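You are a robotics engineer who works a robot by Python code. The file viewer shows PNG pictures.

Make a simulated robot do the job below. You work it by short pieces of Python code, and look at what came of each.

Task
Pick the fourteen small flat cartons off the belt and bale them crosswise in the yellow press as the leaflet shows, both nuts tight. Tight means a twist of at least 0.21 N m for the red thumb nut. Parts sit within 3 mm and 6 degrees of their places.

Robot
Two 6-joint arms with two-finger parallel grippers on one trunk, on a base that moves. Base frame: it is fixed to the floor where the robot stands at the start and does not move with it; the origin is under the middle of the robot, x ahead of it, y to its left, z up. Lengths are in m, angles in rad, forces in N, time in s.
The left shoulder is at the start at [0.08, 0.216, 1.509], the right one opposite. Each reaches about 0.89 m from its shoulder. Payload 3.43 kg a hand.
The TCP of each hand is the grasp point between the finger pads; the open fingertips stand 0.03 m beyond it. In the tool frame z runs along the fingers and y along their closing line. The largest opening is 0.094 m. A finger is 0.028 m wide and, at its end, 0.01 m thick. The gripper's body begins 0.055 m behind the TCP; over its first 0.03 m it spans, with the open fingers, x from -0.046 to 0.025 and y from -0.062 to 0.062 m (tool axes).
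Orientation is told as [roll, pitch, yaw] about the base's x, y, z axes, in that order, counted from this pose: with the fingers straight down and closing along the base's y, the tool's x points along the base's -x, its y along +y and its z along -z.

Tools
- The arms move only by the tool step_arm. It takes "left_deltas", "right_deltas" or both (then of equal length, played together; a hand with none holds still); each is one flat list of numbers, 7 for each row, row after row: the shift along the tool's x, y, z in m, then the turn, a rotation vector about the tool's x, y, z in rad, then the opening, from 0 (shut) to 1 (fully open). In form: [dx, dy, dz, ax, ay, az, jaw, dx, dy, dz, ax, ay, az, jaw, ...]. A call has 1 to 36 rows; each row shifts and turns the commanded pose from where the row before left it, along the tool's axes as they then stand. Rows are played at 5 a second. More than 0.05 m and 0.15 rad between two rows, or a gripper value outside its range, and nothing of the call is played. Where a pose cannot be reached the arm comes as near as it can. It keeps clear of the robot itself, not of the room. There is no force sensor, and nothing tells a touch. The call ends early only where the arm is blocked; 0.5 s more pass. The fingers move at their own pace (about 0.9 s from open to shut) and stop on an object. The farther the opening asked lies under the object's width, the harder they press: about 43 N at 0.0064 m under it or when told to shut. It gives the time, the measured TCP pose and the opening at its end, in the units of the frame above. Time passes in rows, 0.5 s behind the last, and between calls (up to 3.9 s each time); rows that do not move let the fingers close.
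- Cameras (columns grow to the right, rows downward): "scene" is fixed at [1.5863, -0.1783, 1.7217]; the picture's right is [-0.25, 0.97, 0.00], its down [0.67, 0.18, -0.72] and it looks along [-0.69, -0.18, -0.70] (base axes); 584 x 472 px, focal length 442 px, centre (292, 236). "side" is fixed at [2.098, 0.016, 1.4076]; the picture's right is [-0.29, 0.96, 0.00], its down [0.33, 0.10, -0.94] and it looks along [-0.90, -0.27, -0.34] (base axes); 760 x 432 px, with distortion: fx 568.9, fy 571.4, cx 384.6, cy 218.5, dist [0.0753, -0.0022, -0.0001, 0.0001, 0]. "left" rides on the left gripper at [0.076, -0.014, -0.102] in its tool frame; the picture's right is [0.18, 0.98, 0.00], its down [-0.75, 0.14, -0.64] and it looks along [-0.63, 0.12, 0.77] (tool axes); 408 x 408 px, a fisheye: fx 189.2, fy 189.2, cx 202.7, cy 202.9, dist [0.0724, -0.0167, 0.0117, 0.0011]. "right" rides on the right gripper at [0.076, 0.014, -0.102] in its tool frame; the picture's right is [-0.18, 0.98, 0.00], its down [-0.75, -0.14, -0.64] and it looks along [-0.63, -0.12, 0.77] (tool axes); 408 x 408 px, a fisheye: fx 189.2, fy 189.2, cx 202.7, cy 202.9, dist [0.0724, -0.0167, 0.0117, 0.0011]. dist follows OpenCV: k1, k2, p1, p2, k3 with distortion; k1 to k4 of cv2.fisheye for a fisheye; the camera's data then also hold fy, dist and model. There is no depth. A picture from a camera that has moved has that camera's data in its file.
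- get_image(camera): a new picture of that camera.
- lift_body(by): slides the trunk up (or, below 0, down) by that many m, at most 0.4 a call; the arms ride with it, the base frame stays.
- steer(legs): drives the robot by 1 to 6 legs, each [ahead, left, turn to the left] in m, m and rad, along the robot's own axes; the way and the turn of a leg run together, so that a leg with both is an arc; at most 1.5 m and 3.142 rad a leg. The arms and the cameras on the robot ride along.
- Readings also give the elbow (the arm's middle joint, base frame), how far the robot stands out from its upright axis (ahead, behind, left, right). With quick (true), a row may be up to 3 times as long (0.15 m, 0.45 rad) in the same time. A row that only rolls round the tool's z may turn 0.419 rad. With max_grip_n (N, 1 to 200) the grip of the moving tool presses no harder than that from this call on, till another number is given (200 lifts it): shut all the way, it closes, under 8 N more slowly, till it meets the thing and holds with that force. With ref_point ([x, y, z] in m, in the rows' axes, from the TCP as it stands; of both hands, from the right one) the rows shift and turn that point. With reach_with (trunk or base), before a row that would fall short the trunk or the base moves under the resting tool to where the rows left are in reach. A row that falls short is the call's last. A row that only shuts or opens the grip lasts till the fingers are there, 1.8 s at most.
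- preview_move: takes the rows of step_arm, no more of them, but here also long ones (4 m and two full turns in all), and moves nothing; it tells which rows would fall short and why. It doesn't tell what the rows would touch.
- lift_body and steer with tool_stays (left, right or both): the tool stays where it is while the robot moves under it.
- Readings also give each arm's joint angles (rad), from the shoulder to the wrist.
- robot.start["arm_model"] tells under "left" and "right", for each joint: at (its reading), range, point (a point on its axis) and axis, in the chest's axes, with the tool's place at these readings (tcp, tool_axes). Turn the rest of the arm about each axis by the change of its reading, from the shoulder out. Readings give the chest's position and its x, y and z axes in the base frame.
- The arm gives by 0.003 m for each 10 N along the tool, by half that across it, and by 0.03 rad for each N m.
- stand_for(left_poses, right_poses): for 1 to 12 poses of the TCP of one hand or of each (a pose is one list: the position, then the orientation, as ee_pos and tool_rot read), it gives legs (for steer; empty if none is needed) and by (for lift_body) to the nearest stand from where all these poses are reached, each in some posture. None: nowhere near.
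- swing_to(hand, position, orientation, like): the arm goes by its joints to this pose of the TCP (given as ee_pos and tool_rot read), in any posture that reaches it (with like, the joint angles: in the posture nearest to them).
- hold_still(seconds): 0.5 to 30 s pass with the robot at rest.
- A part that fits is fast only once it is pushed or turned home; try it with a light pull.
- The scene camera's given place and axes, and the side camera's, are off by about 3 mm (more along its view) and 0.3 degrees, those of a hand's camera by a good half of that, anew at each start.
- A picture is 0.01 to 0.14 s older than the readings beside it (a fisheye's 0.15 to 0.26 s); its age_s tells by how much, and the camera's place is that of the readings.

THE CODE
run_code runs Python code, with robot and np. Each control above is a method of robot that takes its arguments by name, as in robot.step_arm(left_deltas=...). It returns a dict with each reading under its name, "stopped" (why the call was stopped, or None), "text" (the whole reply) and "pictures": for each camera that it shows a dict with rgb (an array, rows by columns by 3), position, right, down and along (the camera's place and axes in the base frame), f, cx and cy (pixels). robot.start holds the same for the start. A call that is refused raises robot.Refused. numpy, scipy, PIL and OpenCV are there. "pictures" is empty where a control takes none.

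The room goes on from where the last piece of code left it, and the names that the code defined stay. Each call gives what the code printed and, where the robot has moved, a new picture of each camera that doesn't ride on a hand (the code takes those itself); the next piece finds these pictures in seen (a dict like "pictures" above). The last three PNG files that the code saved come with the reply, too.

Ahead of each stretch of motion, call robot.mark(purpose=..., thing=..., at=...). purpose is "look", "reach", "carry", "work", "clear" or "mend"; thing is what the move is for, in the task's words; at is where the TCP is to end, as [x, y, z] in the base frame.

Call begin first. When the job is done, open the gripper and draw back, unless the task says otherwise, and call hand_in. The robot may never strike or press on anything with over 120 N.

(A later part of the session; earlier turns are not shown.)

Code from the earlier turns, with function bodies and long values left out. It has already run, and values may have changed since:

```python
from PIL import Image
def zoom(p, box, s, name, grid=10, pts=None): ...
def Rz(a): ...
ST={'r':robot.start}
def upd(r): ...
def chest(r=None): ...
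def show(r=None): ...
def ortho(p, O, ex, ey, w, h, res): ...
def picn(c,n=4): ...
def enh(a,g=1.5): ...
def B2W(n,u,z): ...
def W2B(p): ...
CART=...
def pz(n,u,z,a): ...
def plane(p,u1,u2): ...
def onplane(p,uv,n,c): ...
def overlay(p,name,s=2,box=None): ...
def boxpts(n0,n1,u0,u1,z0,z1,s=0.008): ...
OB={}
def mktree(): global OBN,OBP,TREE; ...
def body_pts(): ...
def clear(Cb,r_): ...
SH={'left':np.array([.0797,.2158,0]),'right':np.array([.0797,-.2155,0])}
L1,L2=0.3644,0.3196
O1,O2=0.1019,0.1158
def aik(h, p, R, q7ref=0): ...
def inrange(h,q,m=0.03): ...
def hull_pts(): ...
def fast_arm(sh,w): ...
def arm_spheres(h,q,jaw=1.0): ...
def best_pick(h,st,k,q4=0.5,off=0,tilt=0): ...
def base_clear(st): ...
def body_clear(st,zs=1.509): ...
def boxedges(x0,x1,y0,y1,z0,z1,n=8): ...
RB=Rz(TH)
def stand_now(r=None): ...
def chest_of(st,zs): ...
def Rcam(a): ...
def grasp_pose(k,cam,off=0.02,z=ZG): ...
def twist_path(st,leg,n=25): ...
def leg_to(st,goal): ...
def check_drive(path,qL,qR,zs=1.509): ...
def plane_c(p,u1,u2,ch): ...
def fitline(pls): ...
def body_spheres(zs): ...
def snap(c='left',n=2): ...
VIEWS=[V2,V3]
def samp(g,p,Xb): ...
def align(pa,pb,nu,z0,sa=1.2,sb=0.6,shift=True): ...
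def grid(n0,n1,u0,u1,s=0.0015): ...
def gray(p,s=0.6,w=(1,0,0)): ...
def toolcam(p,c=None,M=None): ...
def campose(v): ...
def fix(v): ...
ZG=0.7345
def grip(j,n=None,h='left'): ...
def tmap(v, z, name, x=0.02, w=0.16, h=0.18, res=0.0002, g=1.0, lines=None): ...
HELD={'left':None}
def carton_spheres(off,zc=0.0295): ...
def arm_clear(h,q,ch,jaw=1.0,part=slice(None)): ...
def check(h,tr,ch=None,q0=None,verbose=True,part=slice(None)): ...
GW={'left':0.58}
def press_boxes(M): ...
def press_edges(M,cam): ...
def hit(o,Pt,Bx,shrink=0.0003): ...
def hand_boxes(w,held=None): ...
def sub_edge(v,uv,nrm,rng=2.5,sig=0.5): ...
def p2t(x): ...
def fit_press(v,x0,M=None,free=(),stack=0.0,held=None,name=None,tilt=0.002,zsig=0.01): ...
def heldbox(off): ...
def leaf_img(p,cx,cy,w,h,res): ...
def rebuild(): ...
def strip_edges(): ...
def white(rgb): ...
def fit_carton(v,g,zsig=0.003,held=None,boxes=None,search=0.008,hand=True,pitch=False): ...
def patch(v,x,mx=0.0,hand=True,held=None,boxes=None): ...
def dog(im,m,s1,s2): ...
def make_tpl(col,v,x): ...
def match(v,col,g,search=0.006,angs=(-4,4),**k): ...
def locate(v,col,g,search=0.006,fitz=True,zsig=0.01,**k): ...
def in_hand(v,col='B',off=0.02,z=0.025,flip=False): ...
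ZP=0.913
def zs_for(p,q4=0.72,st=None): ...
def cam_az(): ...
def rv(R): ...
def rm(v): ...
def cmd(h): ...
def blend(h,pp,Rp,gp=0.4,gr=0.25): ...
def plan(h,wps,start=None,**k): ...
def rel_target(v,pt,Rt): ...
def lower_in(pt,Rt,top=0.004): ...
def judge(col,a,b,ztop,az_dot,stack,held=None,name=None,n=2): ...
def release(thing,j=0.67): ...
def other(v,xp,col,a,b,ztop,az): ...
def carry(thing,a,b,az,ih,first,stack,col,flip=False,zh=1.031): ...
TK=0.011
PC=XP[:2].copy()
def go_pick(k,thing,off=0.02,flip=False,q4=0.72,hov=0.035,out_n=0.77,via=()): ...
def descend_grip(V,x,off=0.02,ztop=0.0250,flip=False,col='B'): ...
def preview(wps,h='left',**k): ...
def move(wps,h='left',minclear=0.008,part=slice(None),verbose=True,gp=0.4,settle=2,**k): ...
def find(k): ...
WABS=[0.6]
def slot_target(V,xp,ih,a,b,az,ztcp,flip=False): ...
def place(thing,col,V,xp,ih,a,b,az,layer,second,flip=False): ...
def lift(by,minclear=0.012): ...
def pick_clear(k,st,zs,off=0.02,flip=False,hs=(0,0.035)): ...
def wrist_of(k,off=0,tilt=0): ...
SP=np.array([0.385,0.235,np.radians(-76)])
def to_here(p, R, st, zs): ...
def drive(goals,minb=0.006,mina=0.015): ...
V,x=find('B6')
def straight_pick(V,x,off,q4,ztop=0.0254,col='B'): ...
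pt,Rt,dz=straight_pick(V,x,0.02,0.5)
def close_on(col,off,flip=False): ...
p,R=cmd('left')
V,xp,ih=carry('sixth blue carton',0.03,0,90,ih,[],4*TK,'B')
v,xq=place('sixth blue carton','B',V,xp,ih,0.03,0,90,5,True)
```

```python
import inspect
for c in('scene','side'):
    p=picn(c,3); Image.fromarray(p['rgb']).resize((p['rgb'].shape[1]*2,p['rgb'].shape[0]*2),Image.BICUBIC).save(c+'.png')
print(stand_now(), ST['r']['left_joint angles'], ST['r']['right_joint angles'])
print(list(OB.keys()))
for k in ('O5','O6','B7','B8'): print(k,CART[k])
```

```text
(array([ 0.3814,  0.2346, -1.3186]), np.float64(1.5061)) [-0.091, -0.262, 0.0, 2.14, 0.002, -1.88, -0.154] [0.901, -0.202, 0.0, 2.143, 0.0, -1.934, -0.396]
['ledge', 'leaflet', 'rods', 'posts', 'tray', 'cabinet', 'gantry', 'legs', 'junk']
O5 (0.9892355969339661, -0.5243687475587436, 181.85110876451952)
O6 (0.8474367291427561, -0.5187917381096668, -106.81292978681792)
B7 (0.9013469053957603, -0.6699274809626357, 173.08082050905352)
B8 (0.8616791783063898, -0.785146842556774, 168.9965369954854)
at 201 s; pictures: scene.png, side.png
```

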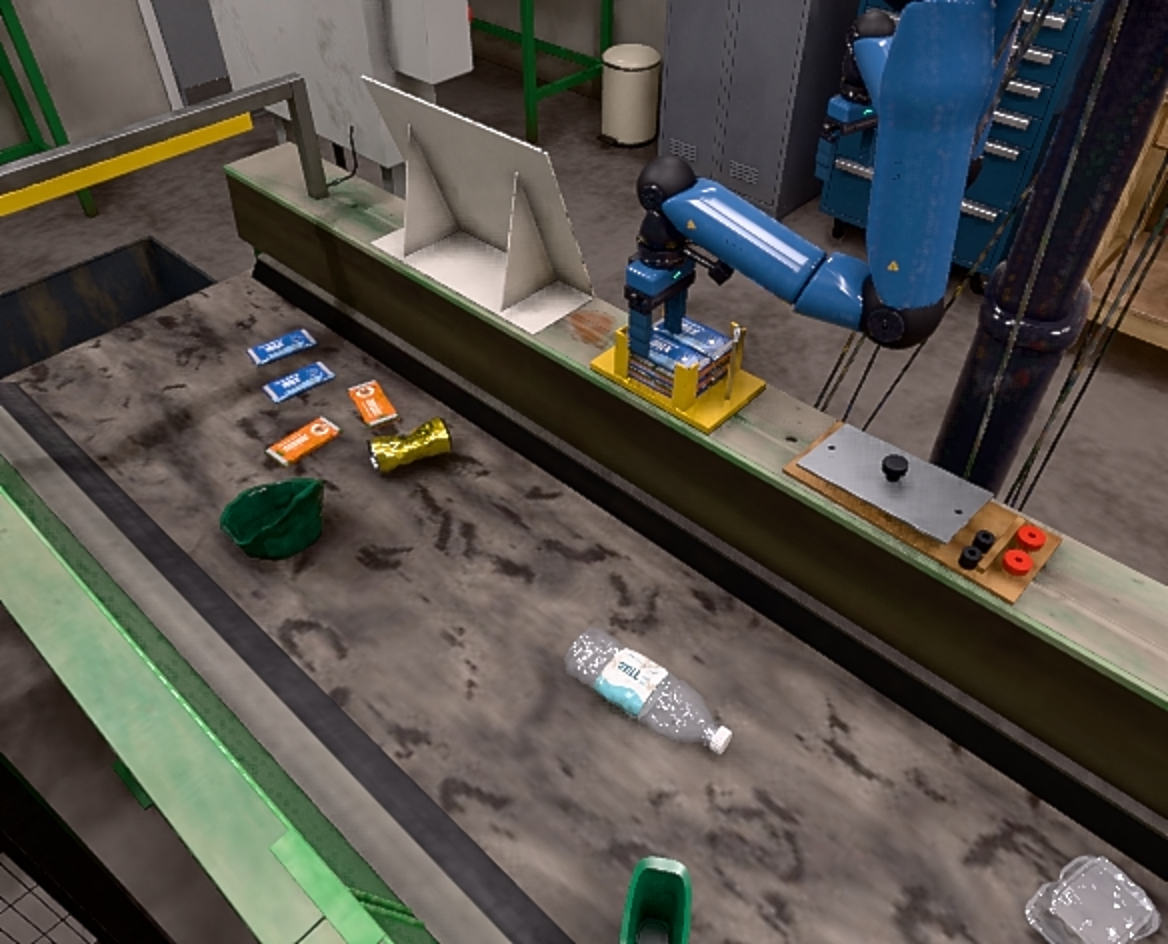

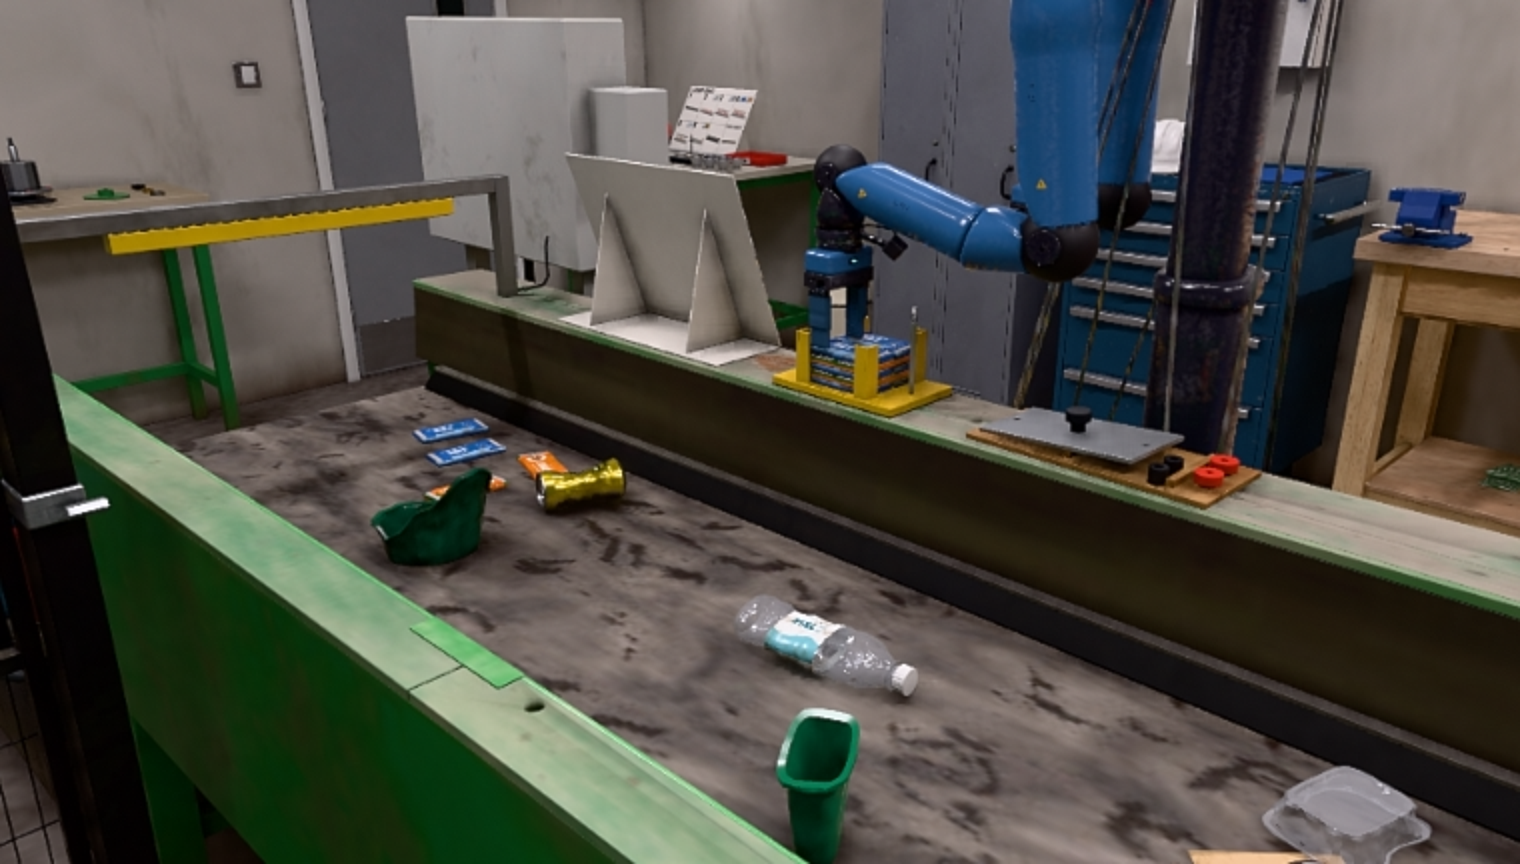

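```python
H=np.radians(-76)
for k,flips in (('O6',(False,)),('O5',(False,))):
  for u in (0.10,0.07,0.04,0.01,-0.02,-0.05,-0.08):
    st=np.array([0.385,u,H])
    for fl in flips:
      pg,Rg=grasp_pose(k,CART[k][2]+(180 if fl else 0),off=0.02)
      out=[]
      for q4 in (0.5,0.72,0.95,1.2):
        with np.errstate(invalid='ignore'):
            zs=zs_for(pg,q4,st)
        sh=Rz(H)@SH['left']+[st[0],st[1],0]; r=np.linalg.norm((W2B(pg)-sh)[:2])
        try:
            c=pick_clear(k,st,zs,0.02,fl)
            out.append((q4,round(zs,3),[None if x is None else (x[0],x[1][0][:4]) for x in c],round(body_clear(st,zs)[0],3)))
        except Exception as e: out.append((q4,'x'))
      print(k,u,'r %.3f'%r,out)
print(L1,L2,O1,O2,SH)
```

```text
O6 0.1 r 0.622 [(0.5, np.float64(1.202), [(0.028, 'rods'), (0.024, 'rods')], 0.019), (0.72, np.float64(1.163), [(-0.0, 'post'), (-0.001, 'post')], 0.019), (0.95, np.float64(1.079), [(-0.044, 'post'), (-0.044, 'post')], 0.019), (1.2, 1.509, [None, None], 0.019)]
O6 0.07 r 0.595 [(0.5, np.float64(1.259), [(0.05, 'junk'), (0.04, 'rods')], 0.019), (0.72, np.float64(1.227), [(0.023, 'rods'), (0.02, 'rods')], 0.019), (0.95, np.float64(1.168), [(-0.015, 'ledg'), (-0.012, 'ledg')], 0.019), (1.2, np.float64(1.037), [(-0.044, 'post'), (-0.043, 'post')], -0.006)]
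O6 0.04 r 0.568 [(0.5, np.float64(1.305), [(0.05, 'junk'), (0.054, 'junk')], 0.019), (0.72, np.float64(1.278), [(0.044, 'ledg'), (0.037, 'rods')], 0.019), (0.95, np.float64(1.229), [(0.012, 'rods'), (0.012, 'rods')], 0.019), (1.2, np.float64(1.141), [(-0.041, 'ledg'), (-0.034, 'ledg')], 0.019)]
O6 0.01 r 0.541 [(0.5, np.float64(1.344), [(0.042, 'leaf'), (0.052, 'leaf')], 0.019), (0.72, np.float64(1.319), [(0.05, 'junk'), (0.052, 'leaf')], 0.019), (0.95, np.float64(1.276), [(0.021, 'ledg'), (0.027, 'ledg')], 0.019), (1.2, np.float64(1.204), [(-0.033, 'ledg'), (-0.03, 'ledg')], 0.019)]
O6 -0.02 r 0.514 [(0.5, np.float64(1.377), [(0.026, 'leaf'), (0.035, 'leaf')], 0.019), (0.72, np.float64(1.354), [(0.038, 'leaf'), (0.044, 'leaf')], 0.019), (0.95, np.float64(1.315), [(0.033, 'ledg'), (0.037, 'ledg')], 0.019), (1.2, np.float64(1.252), [(-0.006, 'ledg'), (-0.005, 'ledg')], 0.019)]
O6 -0.05 r 0.487 [(0.5, np.float64(1.406), [(0.011, 'leaf'), (0.019, 'leaf')], 0.019), (0.72, np.float64(1.384), [(0.021, 'leaf'), (0.027, 'leaf')], 0.019), (0.95, np.float64(1.348), [(0.035, 'leaf'), (0.039, 'leaf')], 0.019), (1.2, np.float64(1.291), [(0.003, 'ledg'), (0.01, 'ledg')], 0.019)]
O6 -0.08 r 0.462 [(0.5, np.float64(1.431), [(0.001, 'leaf'), (0.002, 'leaf')], 0.019), (0.72, np.float64(1.411), [(0.002, 'leaf'), (0.01, 'leaf')], 0.019), (0.95, np.float64(1.377), [(0.016, 'leaf'), (0.021, 'leaf')], 0.019), (1.2, np.float64(1.324), [(0.012, 'ledg'), (0.019, 'ledg')], 0.019)]
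O5 0.1 r 0.717 [(0.5, 1.509, [None, None], 0.019), (0.72, 1.509, [None, None], 0.019), (0.95, 1.509, [None, None], 0.019), (1.2, 1.509, [None, None], 0.019)]
O5 0.07 r 0.693 [(0.5, 1.509, [None, None], 0.019), (0.72, 1.509, [None, None], 0.019), (0.95, 1.509, [None, None], 0.019), (1.2, 1.509, [None, None], 0.019)]
O5 0.04 r 0.668 [(0.5, np.float64(1.045), [(-0.035, 'post'), (-0.033, 'post')], 0.009), (0.72, 1.509, [None, None], 0.019), (0.95, 1.509, [None, None], 0.019), (1.2, 1.509, [None, None], 0.019)]
O5 0.01 r 0.644 [(0.5, np.float64(1.144), [(0.018, 'rods'), (0.016, 'rods')], 0.019), (0.72, np.float64(1.09), [(-0.009, 'post'), (-0.007, 'post')], 0.019), (0.95, 1.509, [None, None], 0.019), (1.2, 1.509, [None, None], 0.019)]
O5 -0.02 r 0.621 [(0.5, np.float64(1.206), [(0.031, 'junk'), (0.039, 'junk')], 0.019), (0.72, np.float64(1.167), [(0.02, 'rods'), (0.02, 'rods')], 0.019), (0.95, np.float64(1.086), [(-0.016, 'rods'), (-0.017, 'rods')], 0.019), (1.2, 1.509, [None, None], 0.019)]
O5 -0.05 r 0.598 [(0.5, np.float64(1.253), [(0.031, 'junk'), (0.039, 'junk')], 0.019), (0.72, np.float64(1.221), [(0.031, 'junk'), (0.039, 'junk')], 0.019), (0.95, np.float64(1.16), [(0.011, 'rods'), (0.012, 'rods')], 0.019), (1.2, np.float64(1.016), [(-0.032, 'rods'), (-0.033, 'rods')], -0.014)]
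O5 -0.08 r 0.576 [(0.5, np.float64(1.292), [(0.029, 'leaf'), (0.031, 'leaf')], 0.019), (0.72, np.float64(1.263), [(0.031, 'junk'), (0.039, 'leaf')], 0.019), (0.95, np.float64(1.212), [(0.031, 'junk'), (0.039, 'junk')], 0.019), (1.2, np.float64(1.116), [(-0.016, 'rods'), (-0.014, 'rods')], 0.019)]
0.3644 0.3196 0.1019 0.1158 {'left': array([0.0797, 0.2158, 0.    ]), 'right': array([ 0.0797, -0.2155,  0.    ])}
at 201 s; pictures: none, as the robot has not moved
```

```python
def q_at(p,R,st,zs):
    ch=chest_of(st,zs); return aik('left',ch[1].T@(p-ch[0]),ch[1].T@R)
def lift_clear(p,R,st,zs,z1=1.507,jaw=0.82):
    q=q_at(p,R,st,zs)
    if q is None: return None
    c=min(arm_clear('left',q,chest_of(st,z),jaw) for z in np.linspace(zs,z1,16)); return c,q
for k,st,zs in (('O6',np.array([0.385,0.03,H]),1.31),('O6',np.array([0.385,0.0,H]),1.335),('O5',np.array([0.385,-0.05,H]),1.24),('O5',np.array([0.385,-0.065,H]),1.25)):
    pg,Rg=grasp_pose(k,CART[k][2],off=0.02); print(k,st,zs,W2B(pg),pick_clear(k,st,zs))
    z=zs-1.507+1.03
    for n in (0.85,0.9,0.95,1.0,1.05,1.1):
        print('  n',n,[ (u,(lambda r:None if r is None else (round(r[0][0],3),r[0][1][:4]))(lift_clear(B2W(n,u,max(z,0.83)),Rg,st,zs))) for u in(-0.5,-0.45,-0.4,-0.35,-0.3)])
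```

```text
O6 [ 0.385   0.03   -1.3265] 1.31 [ 0.8532 -0.4996  0.7305] [(0.05, ('junk', 28), [0.2, 0.7, 0.0, 0.62, 0.0, -1.32, 2.4]), (0.054, ('junk', 35), [0.2, 0.64, 0.0, 0.84, 0.0, -1.48, 2.4])]
  n 0.85 [(-0.5, (0.03, 'leaf')), (-0.45, (0.019, 'rods')), (-0.4, (-0.008, 'post')), (-0.35, (-0.041, 'post')), (-0.3, (-0.022, 'post'))]
  n 0.9 [(-0.5, (0.05, 'leaf')), (-0.45, (0.041, 'junk')), (-0.4, (0.011, 'post')), (-0.35, (-0.021, 'post')), (-0.3, (-0.044, 'post'))]
  n 0.95 [(-0.5, (0.066, 'leaf')), (-0.45, (0.041, 'junk')), (-0.4, (0.038, 'junk')), (-0.35, (0.005, 'post')), (-0.3, (-0.017, 'post'))]
  n 1.0 [(-0.5, None), (-0.45, (0.009, 'junk')), (-0.4, (0.005, 'junk')), (-0.35, (0.005, 'junk')), (-0.3, (0.005, 'junk'))]
  n 1.05 [(-0.5, None), (-0.45, None), (-0.4, (0.004, 'junk')), (-0.35, (0.004, 'junk')), (-0.3, (0.004, 'junk'))]
  n 1.1 [(-0.5, None), (-0.45, None), (-0.4, None), (-0.35, (0.004, 'junk')), (-0.3, (0.004, 'junk'))]
O6 [ 0.385   0.     -1.3265] 1.335 [ 0.8532 -0.4996  0.7305] [(0.048, ('leaflet', 10), [0.22, 0.59, 0.0, 0.72, 0.0, -1.32, 2.38]), (0.052, ('leaflet', 13), [0.22, 0.55, 0.0, 0.92, 0.0, -1.47, 2.38])]
  n 0.85 [(-0.5, (0.022, 'leaf')), (-0.45, (0.023, 'rods')), (-0.4, (0.002, 'rods')), (-0.35, (-0.032, 'post')), (-0.3, (-0.025, 'post'))]
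  n 0.9 [(-0.5, (0.04, 'leaf')), (-0.45, (0.049, 'rods')), (-0.4, (0.023, 'post')), (-0.35, (-0.015, 'post')), (-0.3, (-0.045, 'post'))]
  n 0.95 [(-0.5, (0.055, 'leaf')), (-0.45, (0.059, 'junk')), (-0.4, (0.052, 'post')), (-0.35, (0.014, 'post')), (-0.3, (-0.019, 'post'))]
  n 1.0 [(-0.5, (0.063, 'junk')), (-0.45, (0.031, 'junk')), (-0.4, (0.029, 'junk')), (-0.35, (0.029, 'junk')), (-0.3, (0.021, 'post'))]
  n 1.05 [(-0.5, None), (-0.45, (0.031, 'junk')), (-0.4, (0.029, 'junk')), (-0.35, (0.029, 'junk')), (-0.3, (0.029, 'junk'))]
  n 1.1 [(-0.5, None), (-0.45, None), (-0.4, (0.028, 'junk')), (-0.35, (0.028, 'junk')), (-0.3, (0.029, 'junk'))]
O5 [ 0.385  -0.05   -1.3265] 1.24 [ 1.0092 -0.5237  0.7305] [(0.031, ('junk', 27), [0.48, 0.81, 0.0, 0.63, 0.0, -1.44, 0.88]), (0.039, ('junk', 35), [0.48, 0.77, 0.0, 0.81, 0.0, -1.58, 0.88])]
  n 0.85 [(-0.5, (-0.023, 'ledg')), (-0.45, (-0.041, 'ledg')), (-0.4, (-0.038, 'ledg')), (-0.35, (-0.044, 'ledg')), (-0.3, (-0.038, 'ledg'))]
  n 0.9 [(-0.5, (-0.003, 'ledg')), (-0.45, (-0.026, 'ledg')), (-0.4, (-0.042, 'ledg')), (-0.35, (-0.038, 'ledg')), (-0.3, (-0.041, 'ledg'))]
  n 0.95 [(-0.5, (0.028, 'ledg')), (-0.45, (0.005, 'ledg')), (-0.4, (-0.014, 'ledg')), (-0.35, (-0.029, 'ledg')), (-0.3, (-0.041, 'ledg'))]
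  n 1.0 [(-0.5, (0.04, 'junk')), (-0.45, (0.04, 'junk')), (-0.4, (0.022, 'ledg')), (-0.35, (0.007, 'ledg')), (-0.3, (-0.007, 'ledg'))]
  n 1.05 [(-0.5, (0.001, 'junk')), (-0.45, (0.001, 'junk')), (-0.4, (0.001, 'junk')), (-0.35, (0.001, 'junk')), (-0.3, (0.001, 'junk'))]
  n 1.1 [(-0.5, (0.001, 'junk')), (-0.45, (0.001, 'junk')), (-0.4, (0.001, 'junk')), (-0.35, (0.001, 'junk')), (-0.3, (0.001, 'junk'))]
O5 [ 0.385  -0.065  -1.3265] 1.25 [ 1.0092 -0.5237  0.7305] [(0.031, ('junk', 27), [0.5, 0.76, 0.0, 0.7, 0.0, -1.46, 0.86]), (0.039, ('junk', 35), [0.5, 0.73, 0.0, 0.87, 0.0, -1.59, 0.86])]
  n 0.85 [(-0.5, (-0.021, 'ledg')), (-0.45, (-0.037, 'ledg')), (-0.4, (-0.042, 'ledg')), (-0.35, (-0.041, 'ledg')), (-0.3, (-0.044, 'ledg'))]
  n 0.9 [(-0.5, (-0.004, 'ledg')), (-0.45, (-0.026, 'ledg')), (-0.4, (-0.04, 'ledg')), (-0.35, (-0.039, 'ledg')), (-0.3, (-0.039, 'ledg'))]
  n 0.95 [(-0.5, (0.026, 'ledg')), (-0.45, (0.003, 'ledg')), (-0.4, (-0.016, 'ledg')), (-0.35, (-0.034, 'ledg')), (-0.3, (-0.042, 'ledg'))]
  n 1.0 [(-0.5, (0.039, 'leaf')), (-0.45, (0.039, 'ledg')), (-0.4, (0.019, 'ledg')), (-0.35, (0.003, 'ledg')), (-0.3, (-0.011, 'ledg'))]
  n 1.05 [(-0.5, (0.001, 'junk')), (-0.45, (0.001, 'junk')), (-0.4, (0.001, 'junk')), (-0.35, (0.001, 'junk')), (-0.3, (0.001, 'junk'))]
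  n 1.1 [(-0.5, (0.001, 'junk')), (-0.45, (0.001, 'junk')), (-0.4, (0.001, 'junk')), (-0.35, (0.001, 'junk')), (-0.3, (0.001, 'junk'))]
at 201 s; pictures: none, as the robot has not moved
```

```python
def far_reach(k,thing,st,zs,hov,off=0.02,out_n=0.77,via=(),dry=False):
    pg,Rg=grasp_pose(k,CART[k][2],off=off); ph=pg+[0,0,hov]
    print('  lift clear',lift_clear(ph,Rg,st,zs)); pt,Rt=to_here(ph,Rg,st,zs); b=W2B(cmd('left')[0]); print('  travel pose',W2B(pt))
    wps=[dict(p=B2W(b[0],b[1],max(1.027,b[2]+0.023)),r=0.012),dict(p=B2W(out_n,b[1],max(1.03,b[2]+0.026)),r=0.06)]+list(via)+[dict(p=pt,R=Rt,j=0.82)]
    if dry:
        Q=preview(wps); s,_=stand_now(); check_drive(twist_path(s,leg_to(s,st),30),Q[-1],ST['r']['right_joint angles'],1.506); return
    robot.mark(purpose='reach',thing=thing,at=[float(x) for x in pg])
    move(wps,minclear=0.003,settle=0); drive([st]); lift(zs-chest()[0][2]); upd(robot.hold_still(seconds=0.5))
S6=np.array([0.385,0.035,H])
for hov in (0.035,0.06): far_reach('O6','',S6,1.295,hov,dry=True)
print(pick_clear('O6',S6,1.295))
```

```text
lift clear ((0.03184556678092175, 'leaflet', 12), array([ 0.1951,  0.6495,  0.    ,  0.8538,  0.    , -1.5034,  2.4087]))
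  travel pose [ 0.8538 -0.2963  0.9766]
left rows 24 ikerr 0.0000 clear 0.015 ('posts', 35) row 0 margins [1.59 0.91 9.   0.37 2.86 0.03 0.59] maxdq [0.17 0.06 0.   0.1  0.   0.08 0.17] qend [ 0.2   0.65  0.    0.85 -0.   -1.5   2.41]
  every row is in reach
   body 0.019 ('ledge', 207) at [ 0.38  0.03 -1.33]
   left 0.048 ('leaflet', 12) at [ 0.38  0.03 -1.33]
   right 0.326 ('posts', 12) at [ 0.38  0.03 -1.33]
  lift clear ((0.032492719486224605, 'leaflet', 12), array([ 0.1951,  0.6347,  0.    ,  0.9592,  0.    , -1.5939,  2.4087]))
  travel pose [ 0.8538 -0.2963  1.0016]
left rows 24 ikerr 0.0000 clear 0.015 ('posts', 35) row 0 margins [1.59 0.91 9.   0.37 2.86 0.03 0.59] maxdq [0.17 0.06 0.   0.09 0.   0.08 0.17] qend [ 0.2   0.63  0.    0.96 -0.   -1.59  2.41]
  every row is in reach
   body 0.019 ('ledge', 207) at [ 0.38  0.03 -1.33]
   left 0.046 ('leaflet', 12) at [ 0.38  0.03 -1.33]
   right 0.326 ('posts', 12) at [ 0.38  0.03 -1.33]
[(0.05, ('junk', 28), [0.2, 0.69, 0.0, 0.68, 0.0, -1.37, 2.41]), (0.047, ('rods', 9), [0.2, 0.65, 0.0, 0.87, 0.0, -1.52, 2.41])]
at 201 s; pictures: scene, side
```

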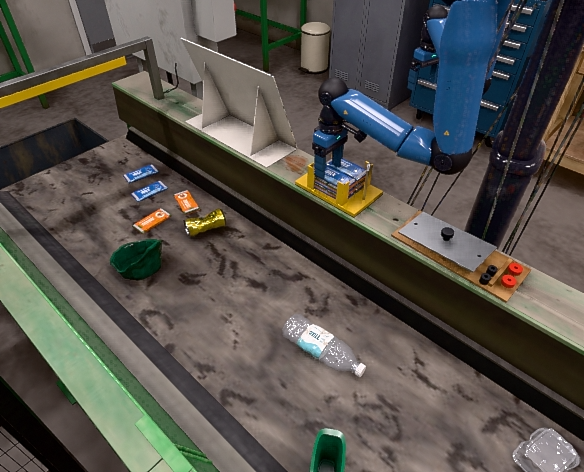

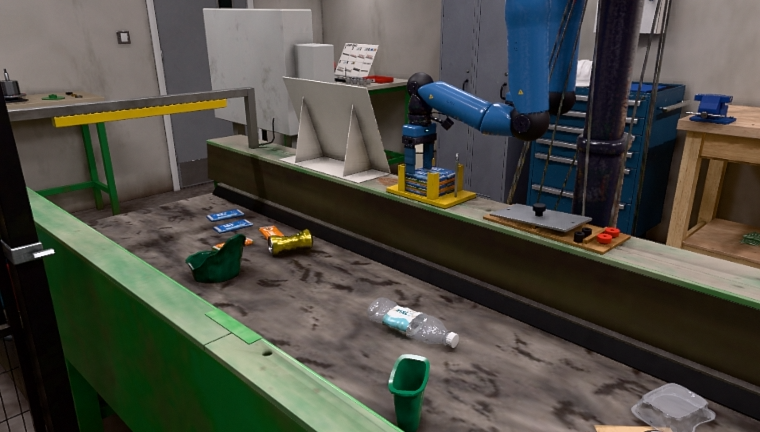

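```python
far_reach('O6','fifth orange carton',S6,1.30,0.036)
V,x=find('O6'); Image.fromarray(V['rgb']).resize((816,816),Image.BICUBIC).save('a.png')
```

```text
lift clear ((0.03170411032622224, 'leaflet', 12), array([ 0.1951,  0.6531,  0.    ,  0.8347,  0.    , -1.4878,  2.4087]))
  travel pose [ 0.8538 -0.2963  0.9726]
left rows 24 ikerr 0.0000 clear 0.015 ('posts', 35) row 0 margins [1.59 0.91 9.   0.37 2.86 0.03 0.59] maxdq [0.17 0.06 0.   0.1  0.   0.08 0.17] qend [ 0.2   0.65  0.    0.83 -0.   -1.49  2.41]
  at [ 0.8526 -0.2942  0.9737] err mm [-1.2  2.2  1.1] rot mrad [ 1. -2. -1.] w 0.076 zs 1.5061 t 206.7
  drive [[0.194, -0.046, -0.008]] -> [0.386  0.0377] -76.05 clear 0.019 0.046 None [] t 209.3
  lift -0.207 -> 1.3005 tcp [ 0.8533 -0.4976  0.7663] None clear 0.033 leaflet t 212.3
  found [ 0.8475 -0.5189  0.7102 -1.8718] ((0.9, 1.0), (32, 32, 0.32)) [ 0.8536 -0.4974  0.7656]
at 213 s; pictures: scene, side, a.png
```

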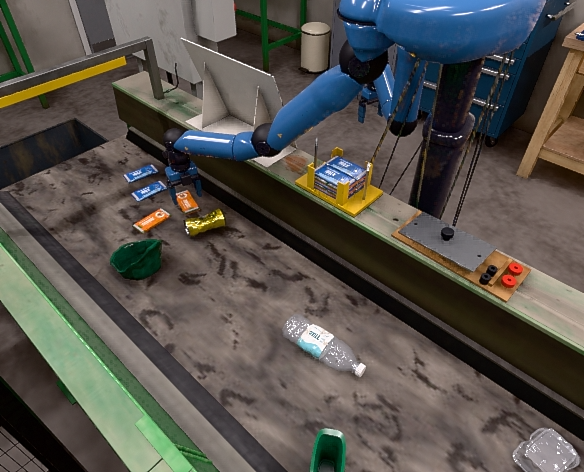

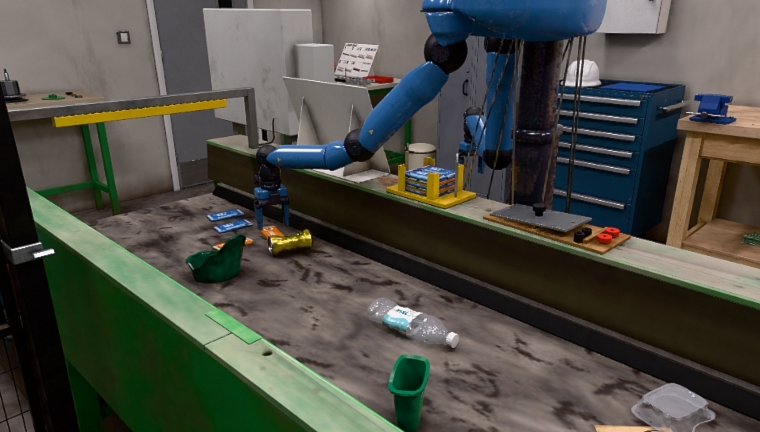

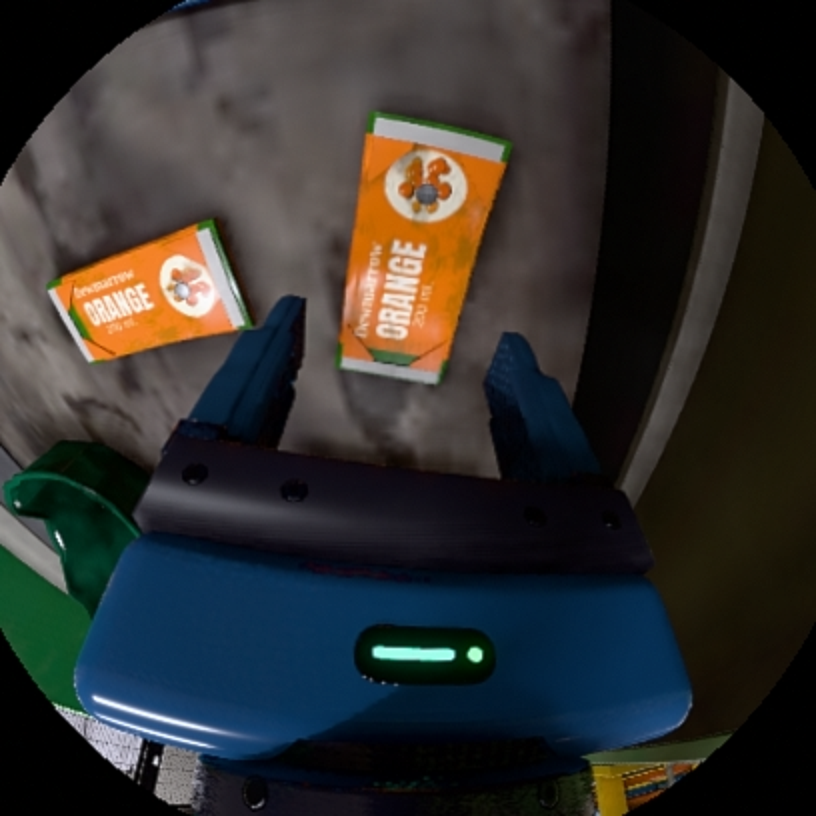

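```python
ih=descend_grip(V,x,off=0.02,col='O')
Image.fromarray(VIEWS[-1]['rgb']).resize((816,816),Image.BICUBIC).save('a.png')
print(lift_clear(cmd('left')[0],cmd('left')[1],stand_now()[0],stand_now()[1]))
```

```text
at [ 0.8522 -0.5003  0.7349] err mm [ 0.1 -0.3 -0.8] rot mrad [ 2. -1.  2.] w 0.0732 zs 1.3005 t 214.1
  grip 0.0542 [ 0.8524 -0.5     0.7353] None t 217.1
  in hand (array([ 0.0208, -0.0002,  0.0251]), -0.07, ((0.89, 0.98), (32, 32, 0.19)))
((0.03142089471340899, 'leaflet', 12), array([ 0.1934,  0.6971,  0.    ,  0.6514,  0.    , -1.3485,  2.4025]))
at 217 s; pictures: scene, side, a.png
```

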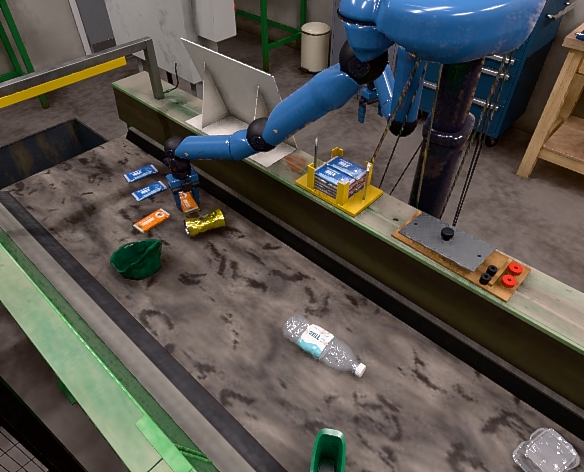

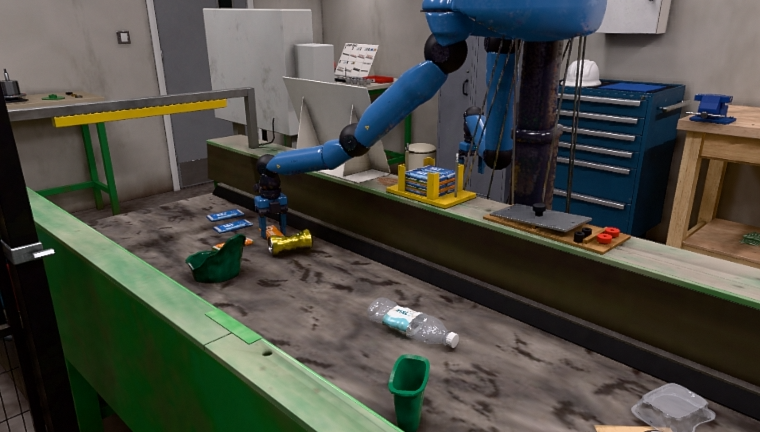

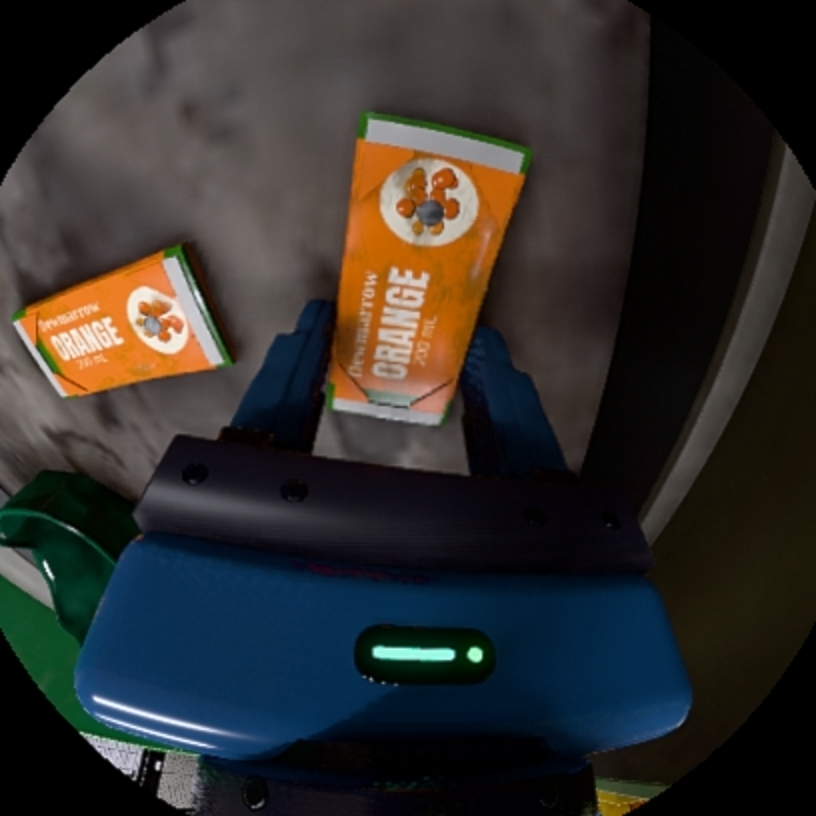

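```python
robot.mark(purpose='carry',thing='fifth orange carton',at=[float(x) for x in B2W(PC[0]+0.02,PC[1]-0.03,ZP+0.066+0.025)])
lift(1.508-chest()[0][2]); drive([np.array(SP)])
V,xp,ih=carry('fifth orange carton',0,-0.03,180,ih,[],0.055,'O')
```

```text
lift 0.208 -> 1.5068 tcp [ 0.8526 -0.5007  0.9432] None clear 0.032 leaflet t 220.2
  drive [[-0.194, 0.048, 0.001]] -> [0.3848 0.2411] -75.95 clear 0.019 0.055 None [] t 222.4
left rows 13 ikerr 0.0000 clear 0.006 ('posts', 39) row 11 margins [1.53 0.94 9.   0.38 2.86 0.02 0.68] maxdq [0.16 0.12 0.   0.24 0.   0.12 0.16] qend [-0.14 -0.21  0.    2.18 -0.   -1.98  1.46]
  at [ 0.6397 -0.053   1.0307] err mm [-2.8 -2.8 -0.3] rot mrad [-0.  2.  3.] w 0.0543 zs 1.507 t 225.6
  (array([ 0.0206, -0.0002,  0.0256]), -0.2, ((0.86, 0.98), (31, 31, 0.28))) 
  press [ 0.6226 -0.0211  0.9129 -0.0002  0.0009 -0.0007] (164, 0.12, 0.9) [ 0.6408 -0.0523  1.031 ]
at 226 s; pictures: scene, side, a.png
```

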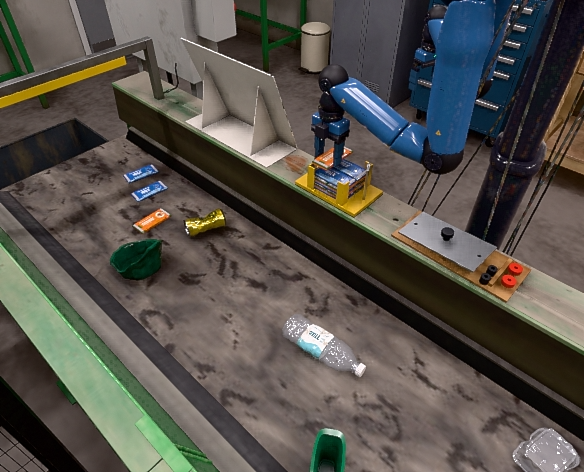

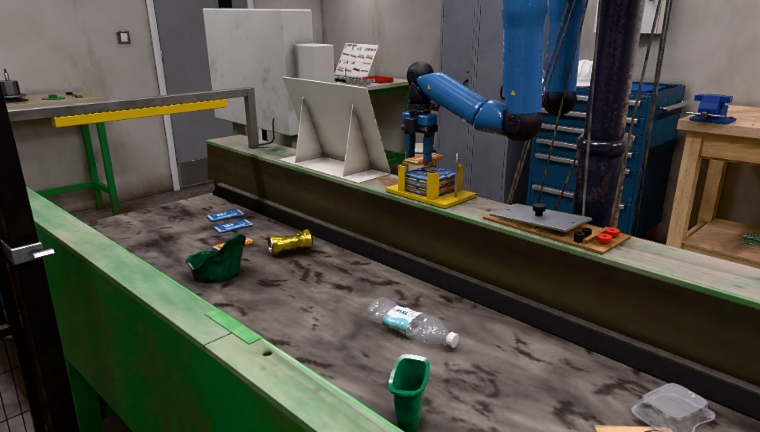

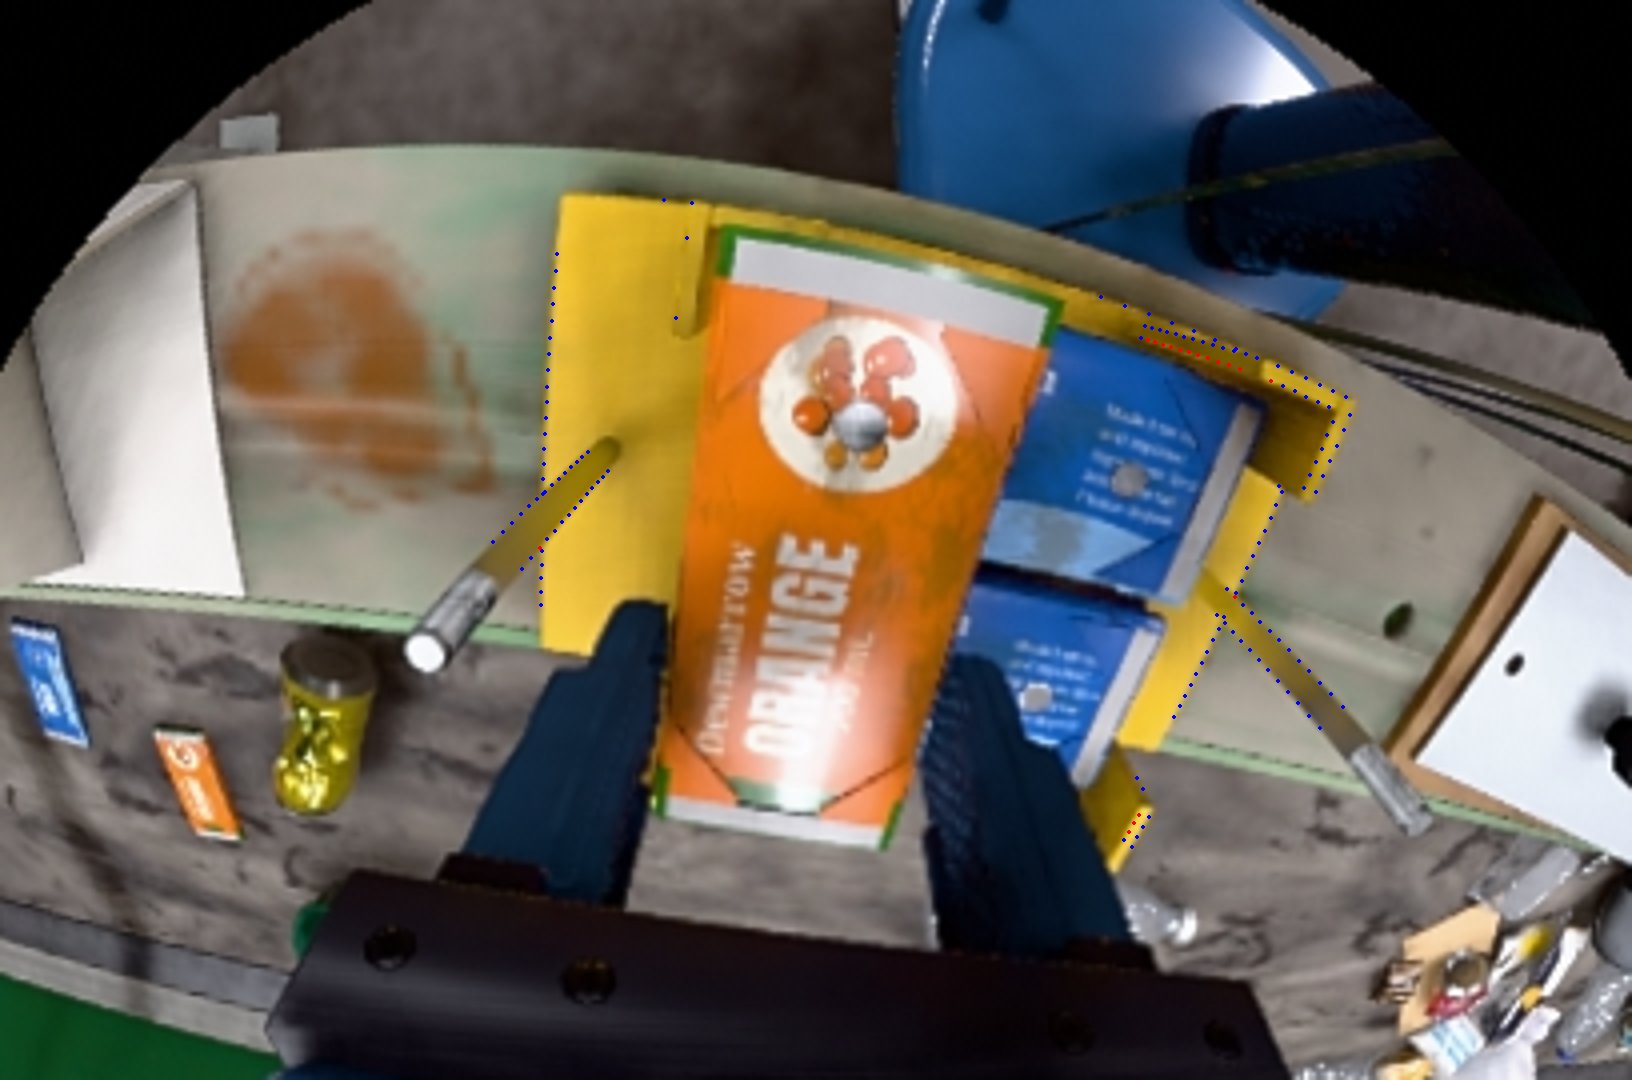

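```python
src=inspect.getsource(place).replace('top+ih[0][2]+0.0002','top+ih[0][2]+0.0008').replace("name='a.png',held=heldbox(ih[0][0]))","name='a.png',held=heldbox(ih[0][0]),x0=xp)")
sj=inspect.getsource(judge).replace('name=None,n=2)','name=None,n=2,x0=None)').replace('fit_press(v,XP,','fit_press(v,XP if x0 is None else x0,')
exec(sj,globals()); exec(src,globals()); SRC_PLACE,SRC_JUDGE=src,sj
v,xq=place('fifth orange carton','O',V,xp,ih,0,-0.03,180,6,False)
```

```text
rel-abs mm [ 1.5  0.1 -0.2]
  delta [ 0.0021  0.0014 -0.0256]
  at [ 0.6427 -0.0519  1.0061] err mm [-0.7 -2.   0.8] rot mrad [2. 4. 5.] w 0.0543 zs 1.507 t 226.7
  press [ 0.6242 -0.0219  0.9128] (179, 0.15, 0.97) | carton off mm [-1.4 -0.3] top 67.5 yaw 0.19 ((0.87, 0.98), (31, 31, 0.29)) tips 63.1
  at [ 0.6446 -0.0519  1.0053] err mm [ 0.1 -1.9 -0.1] rot mrad [-1.  4.  4.] w 0.0543 zs 1.507 t 227.7
  press [ 0.6239 -0.0198  0.9126] (178, 0.13, 0.99) | carton off mm [ 0.1 -0.7] top 67.2 yaw 0.21 ((0.87, 0.98), (32, 32, 0.32)) tips 62.9
  grip 0.0631 [ 0.6446 -0.0521  1.005 ] None t 228.2
  press [ 0.6239 -0.0198  0.9129] (174, 0.13, 0.99) | carton off mm [-0.2 -0.9] top 67.0 yaw 0.18 ((0.87, 1.0), (29, 31, 0.3)) tips 62.3
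at 228 s; pictures: scene, side, a.png
```

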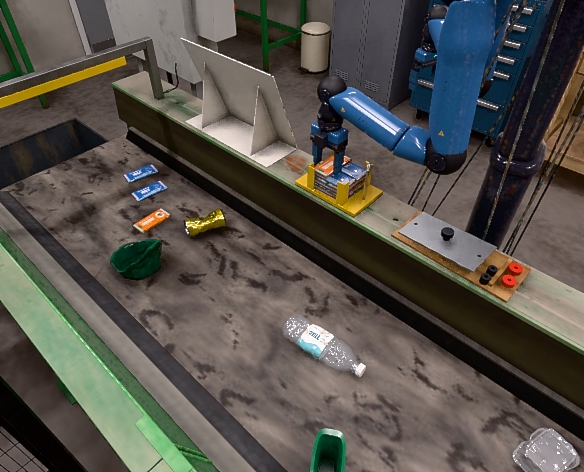

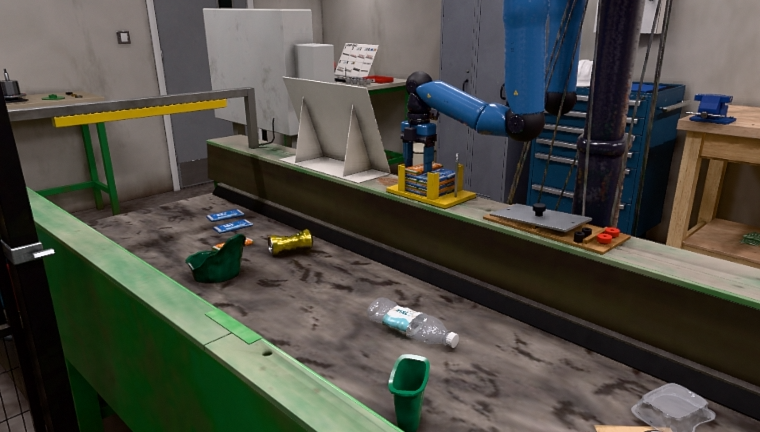

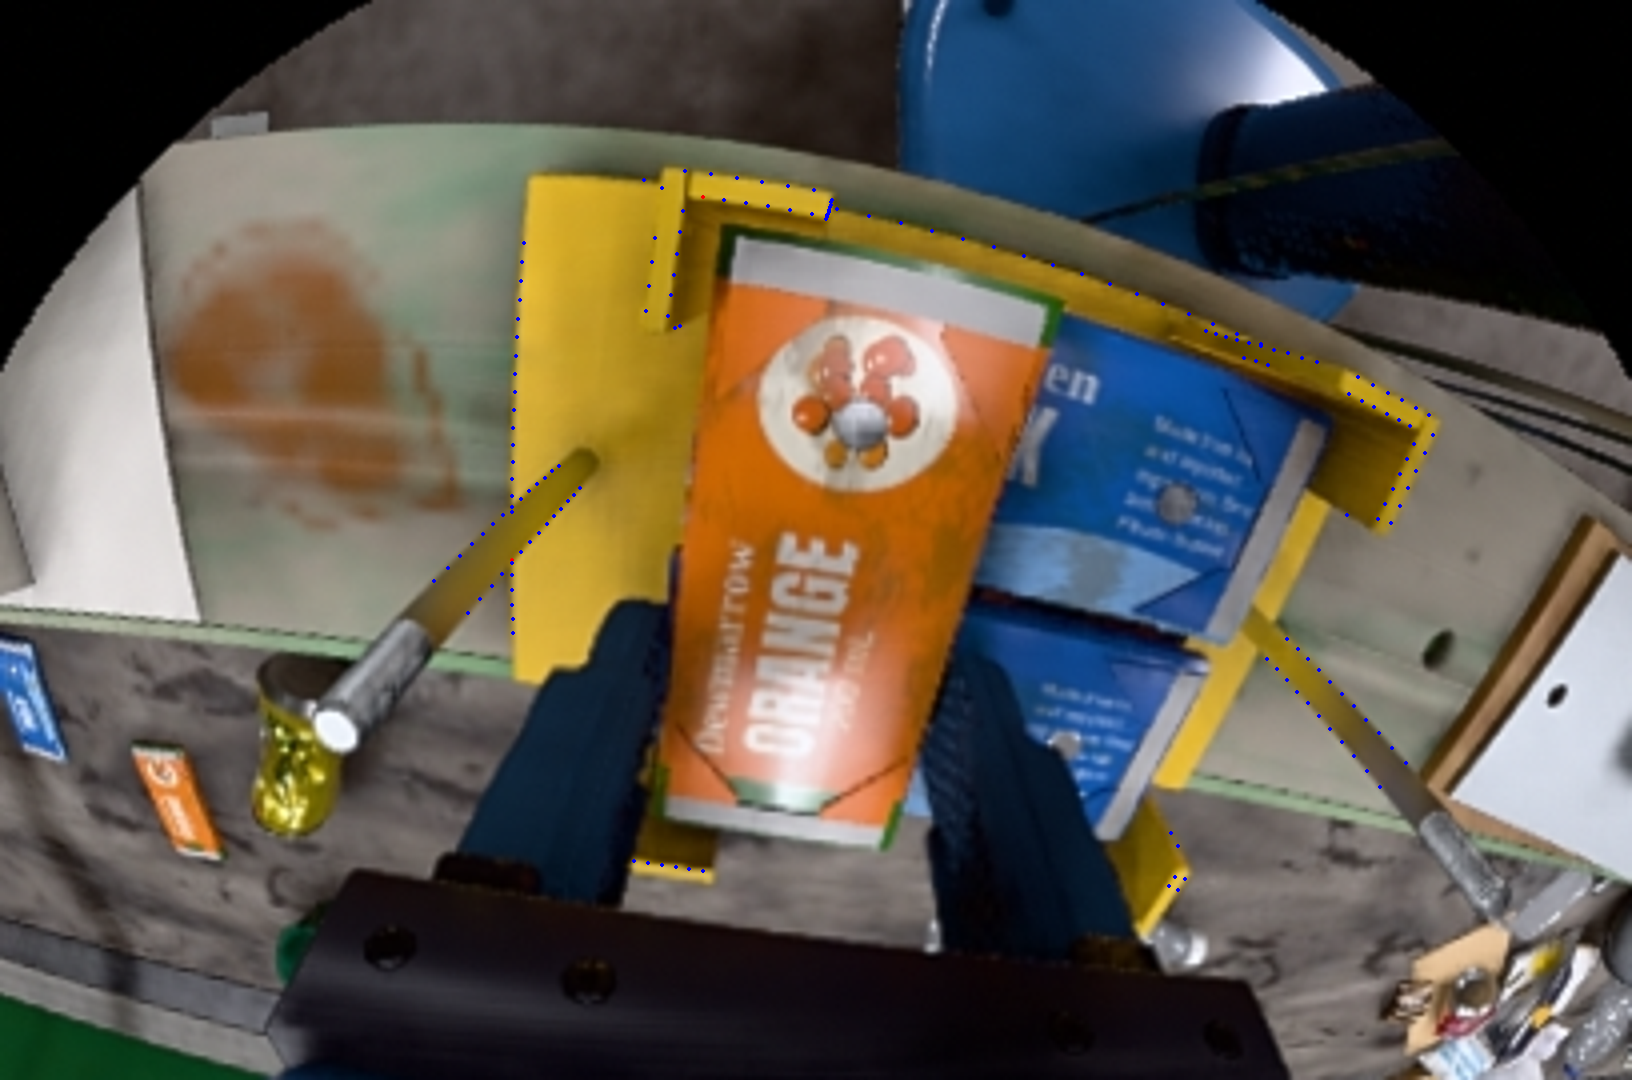

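```python
S5=np.array([0.385,-0.052,H]); zs=1.24
pg,Rg=grasp_pose('O5',CART['O5'][2],off=0.02)
c1=lift_clear(pg+[0,0,0.04],Rg,S5,zs); c0=lift_clear(pg+[0,0,0.004],Rg,S5,zs); print(c1,c0,pick_clear('O5',S5,zs))
pt,Rt=to_here(pg+[0,0,0.04],Rg,S5,zs); print(W2B(pt)); s,_=stand_now(); check_drive(twist_path(s,leg_to(s,S5),30),c1[1],ST['r']['right_joint angles'],1.506)
assert c1[0][0]>0.025 and c0[0][0]>0.025
far_reach('O5','sixth orange carton',S5,zs,0.04)
V,x=find('O5'); Image.fromarray(V['rgb']).resize((816,816),Image.BICUBIC).save('a.png')
```

```text
((0.038507416135487846, 'junk', 34), array([ 0.4805,  0.7673,  0.    ,  0.8275,  0.    , -1.5948,  0.8782])) ((0.03082182172906762, 'junk', 27), array([ 0.4805,  0.7995,  0.    ,  0.6522,  0.    , -1.4517,  0.8782])) [(0.031, ('junk', 27), [0.48, 0.8, 0.0, 0.65, 0.0, -1.45, 0.88]), (0.039, ('junk', 35), [0.48, 0.77, 0.0, 0.82, 0.0, -1.59, 0.88])]
[ 1.0101 -0.2332  1.0375]
   body 0.018 ('ledge', 207) at [ 0.39  0.23 -1.33]
   left 0.119 ('leaflet', 11) at [ 0.38 -0.05 -1.33]
   right 0.325 ('posts', 12) at [ 0.39  0.15 -1.33]
  lift clear ((0.038507416135487846, 'junk', 34), array([ 0.4805,  0.7673,  0.    ,  0.8275,  0.    , -1.5948,  0.8782]))
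  travel pose [ 1.0101 -0.2332  1.0375]
left rows 11 ikerr 0.0001 clear 0.010 ('posts', 32) row 1 margins [1.39 0.93 9.   0.39 2.86 0.02 1.56] maxdq [0.16 0.15 0.   0.26 0.   0.11 0.16] qend [ 0.48  0.77  0.    0.83 -0.   -1.59  0.88]
  at [ 1.0104 -0.2343  1.0371] err mm [ 0.2 -1.1 -0.4] rot mrad [-2. -1. -4.] w 0.0761 zs 1.507 t 231.0
  drive [[0.282, -0.071, -0.001]] -> [ 0.3857 -0.0516] -75.95 clear 0.019 0.120 None [] t 234.3
  lift -0.267 -> 1.2412 tcp [ 1.0094 -0.5254  0.772 ] None clear 0.038 junk t 238.0
  found [ 0.9888 -0.525   0.7105  3.1807] ((0.9, 1.0), (32, 32, 0.37)) [ 1.0105 -0.5253  0.772 ]
at 238 s; pictures: scene, side, a.png
```

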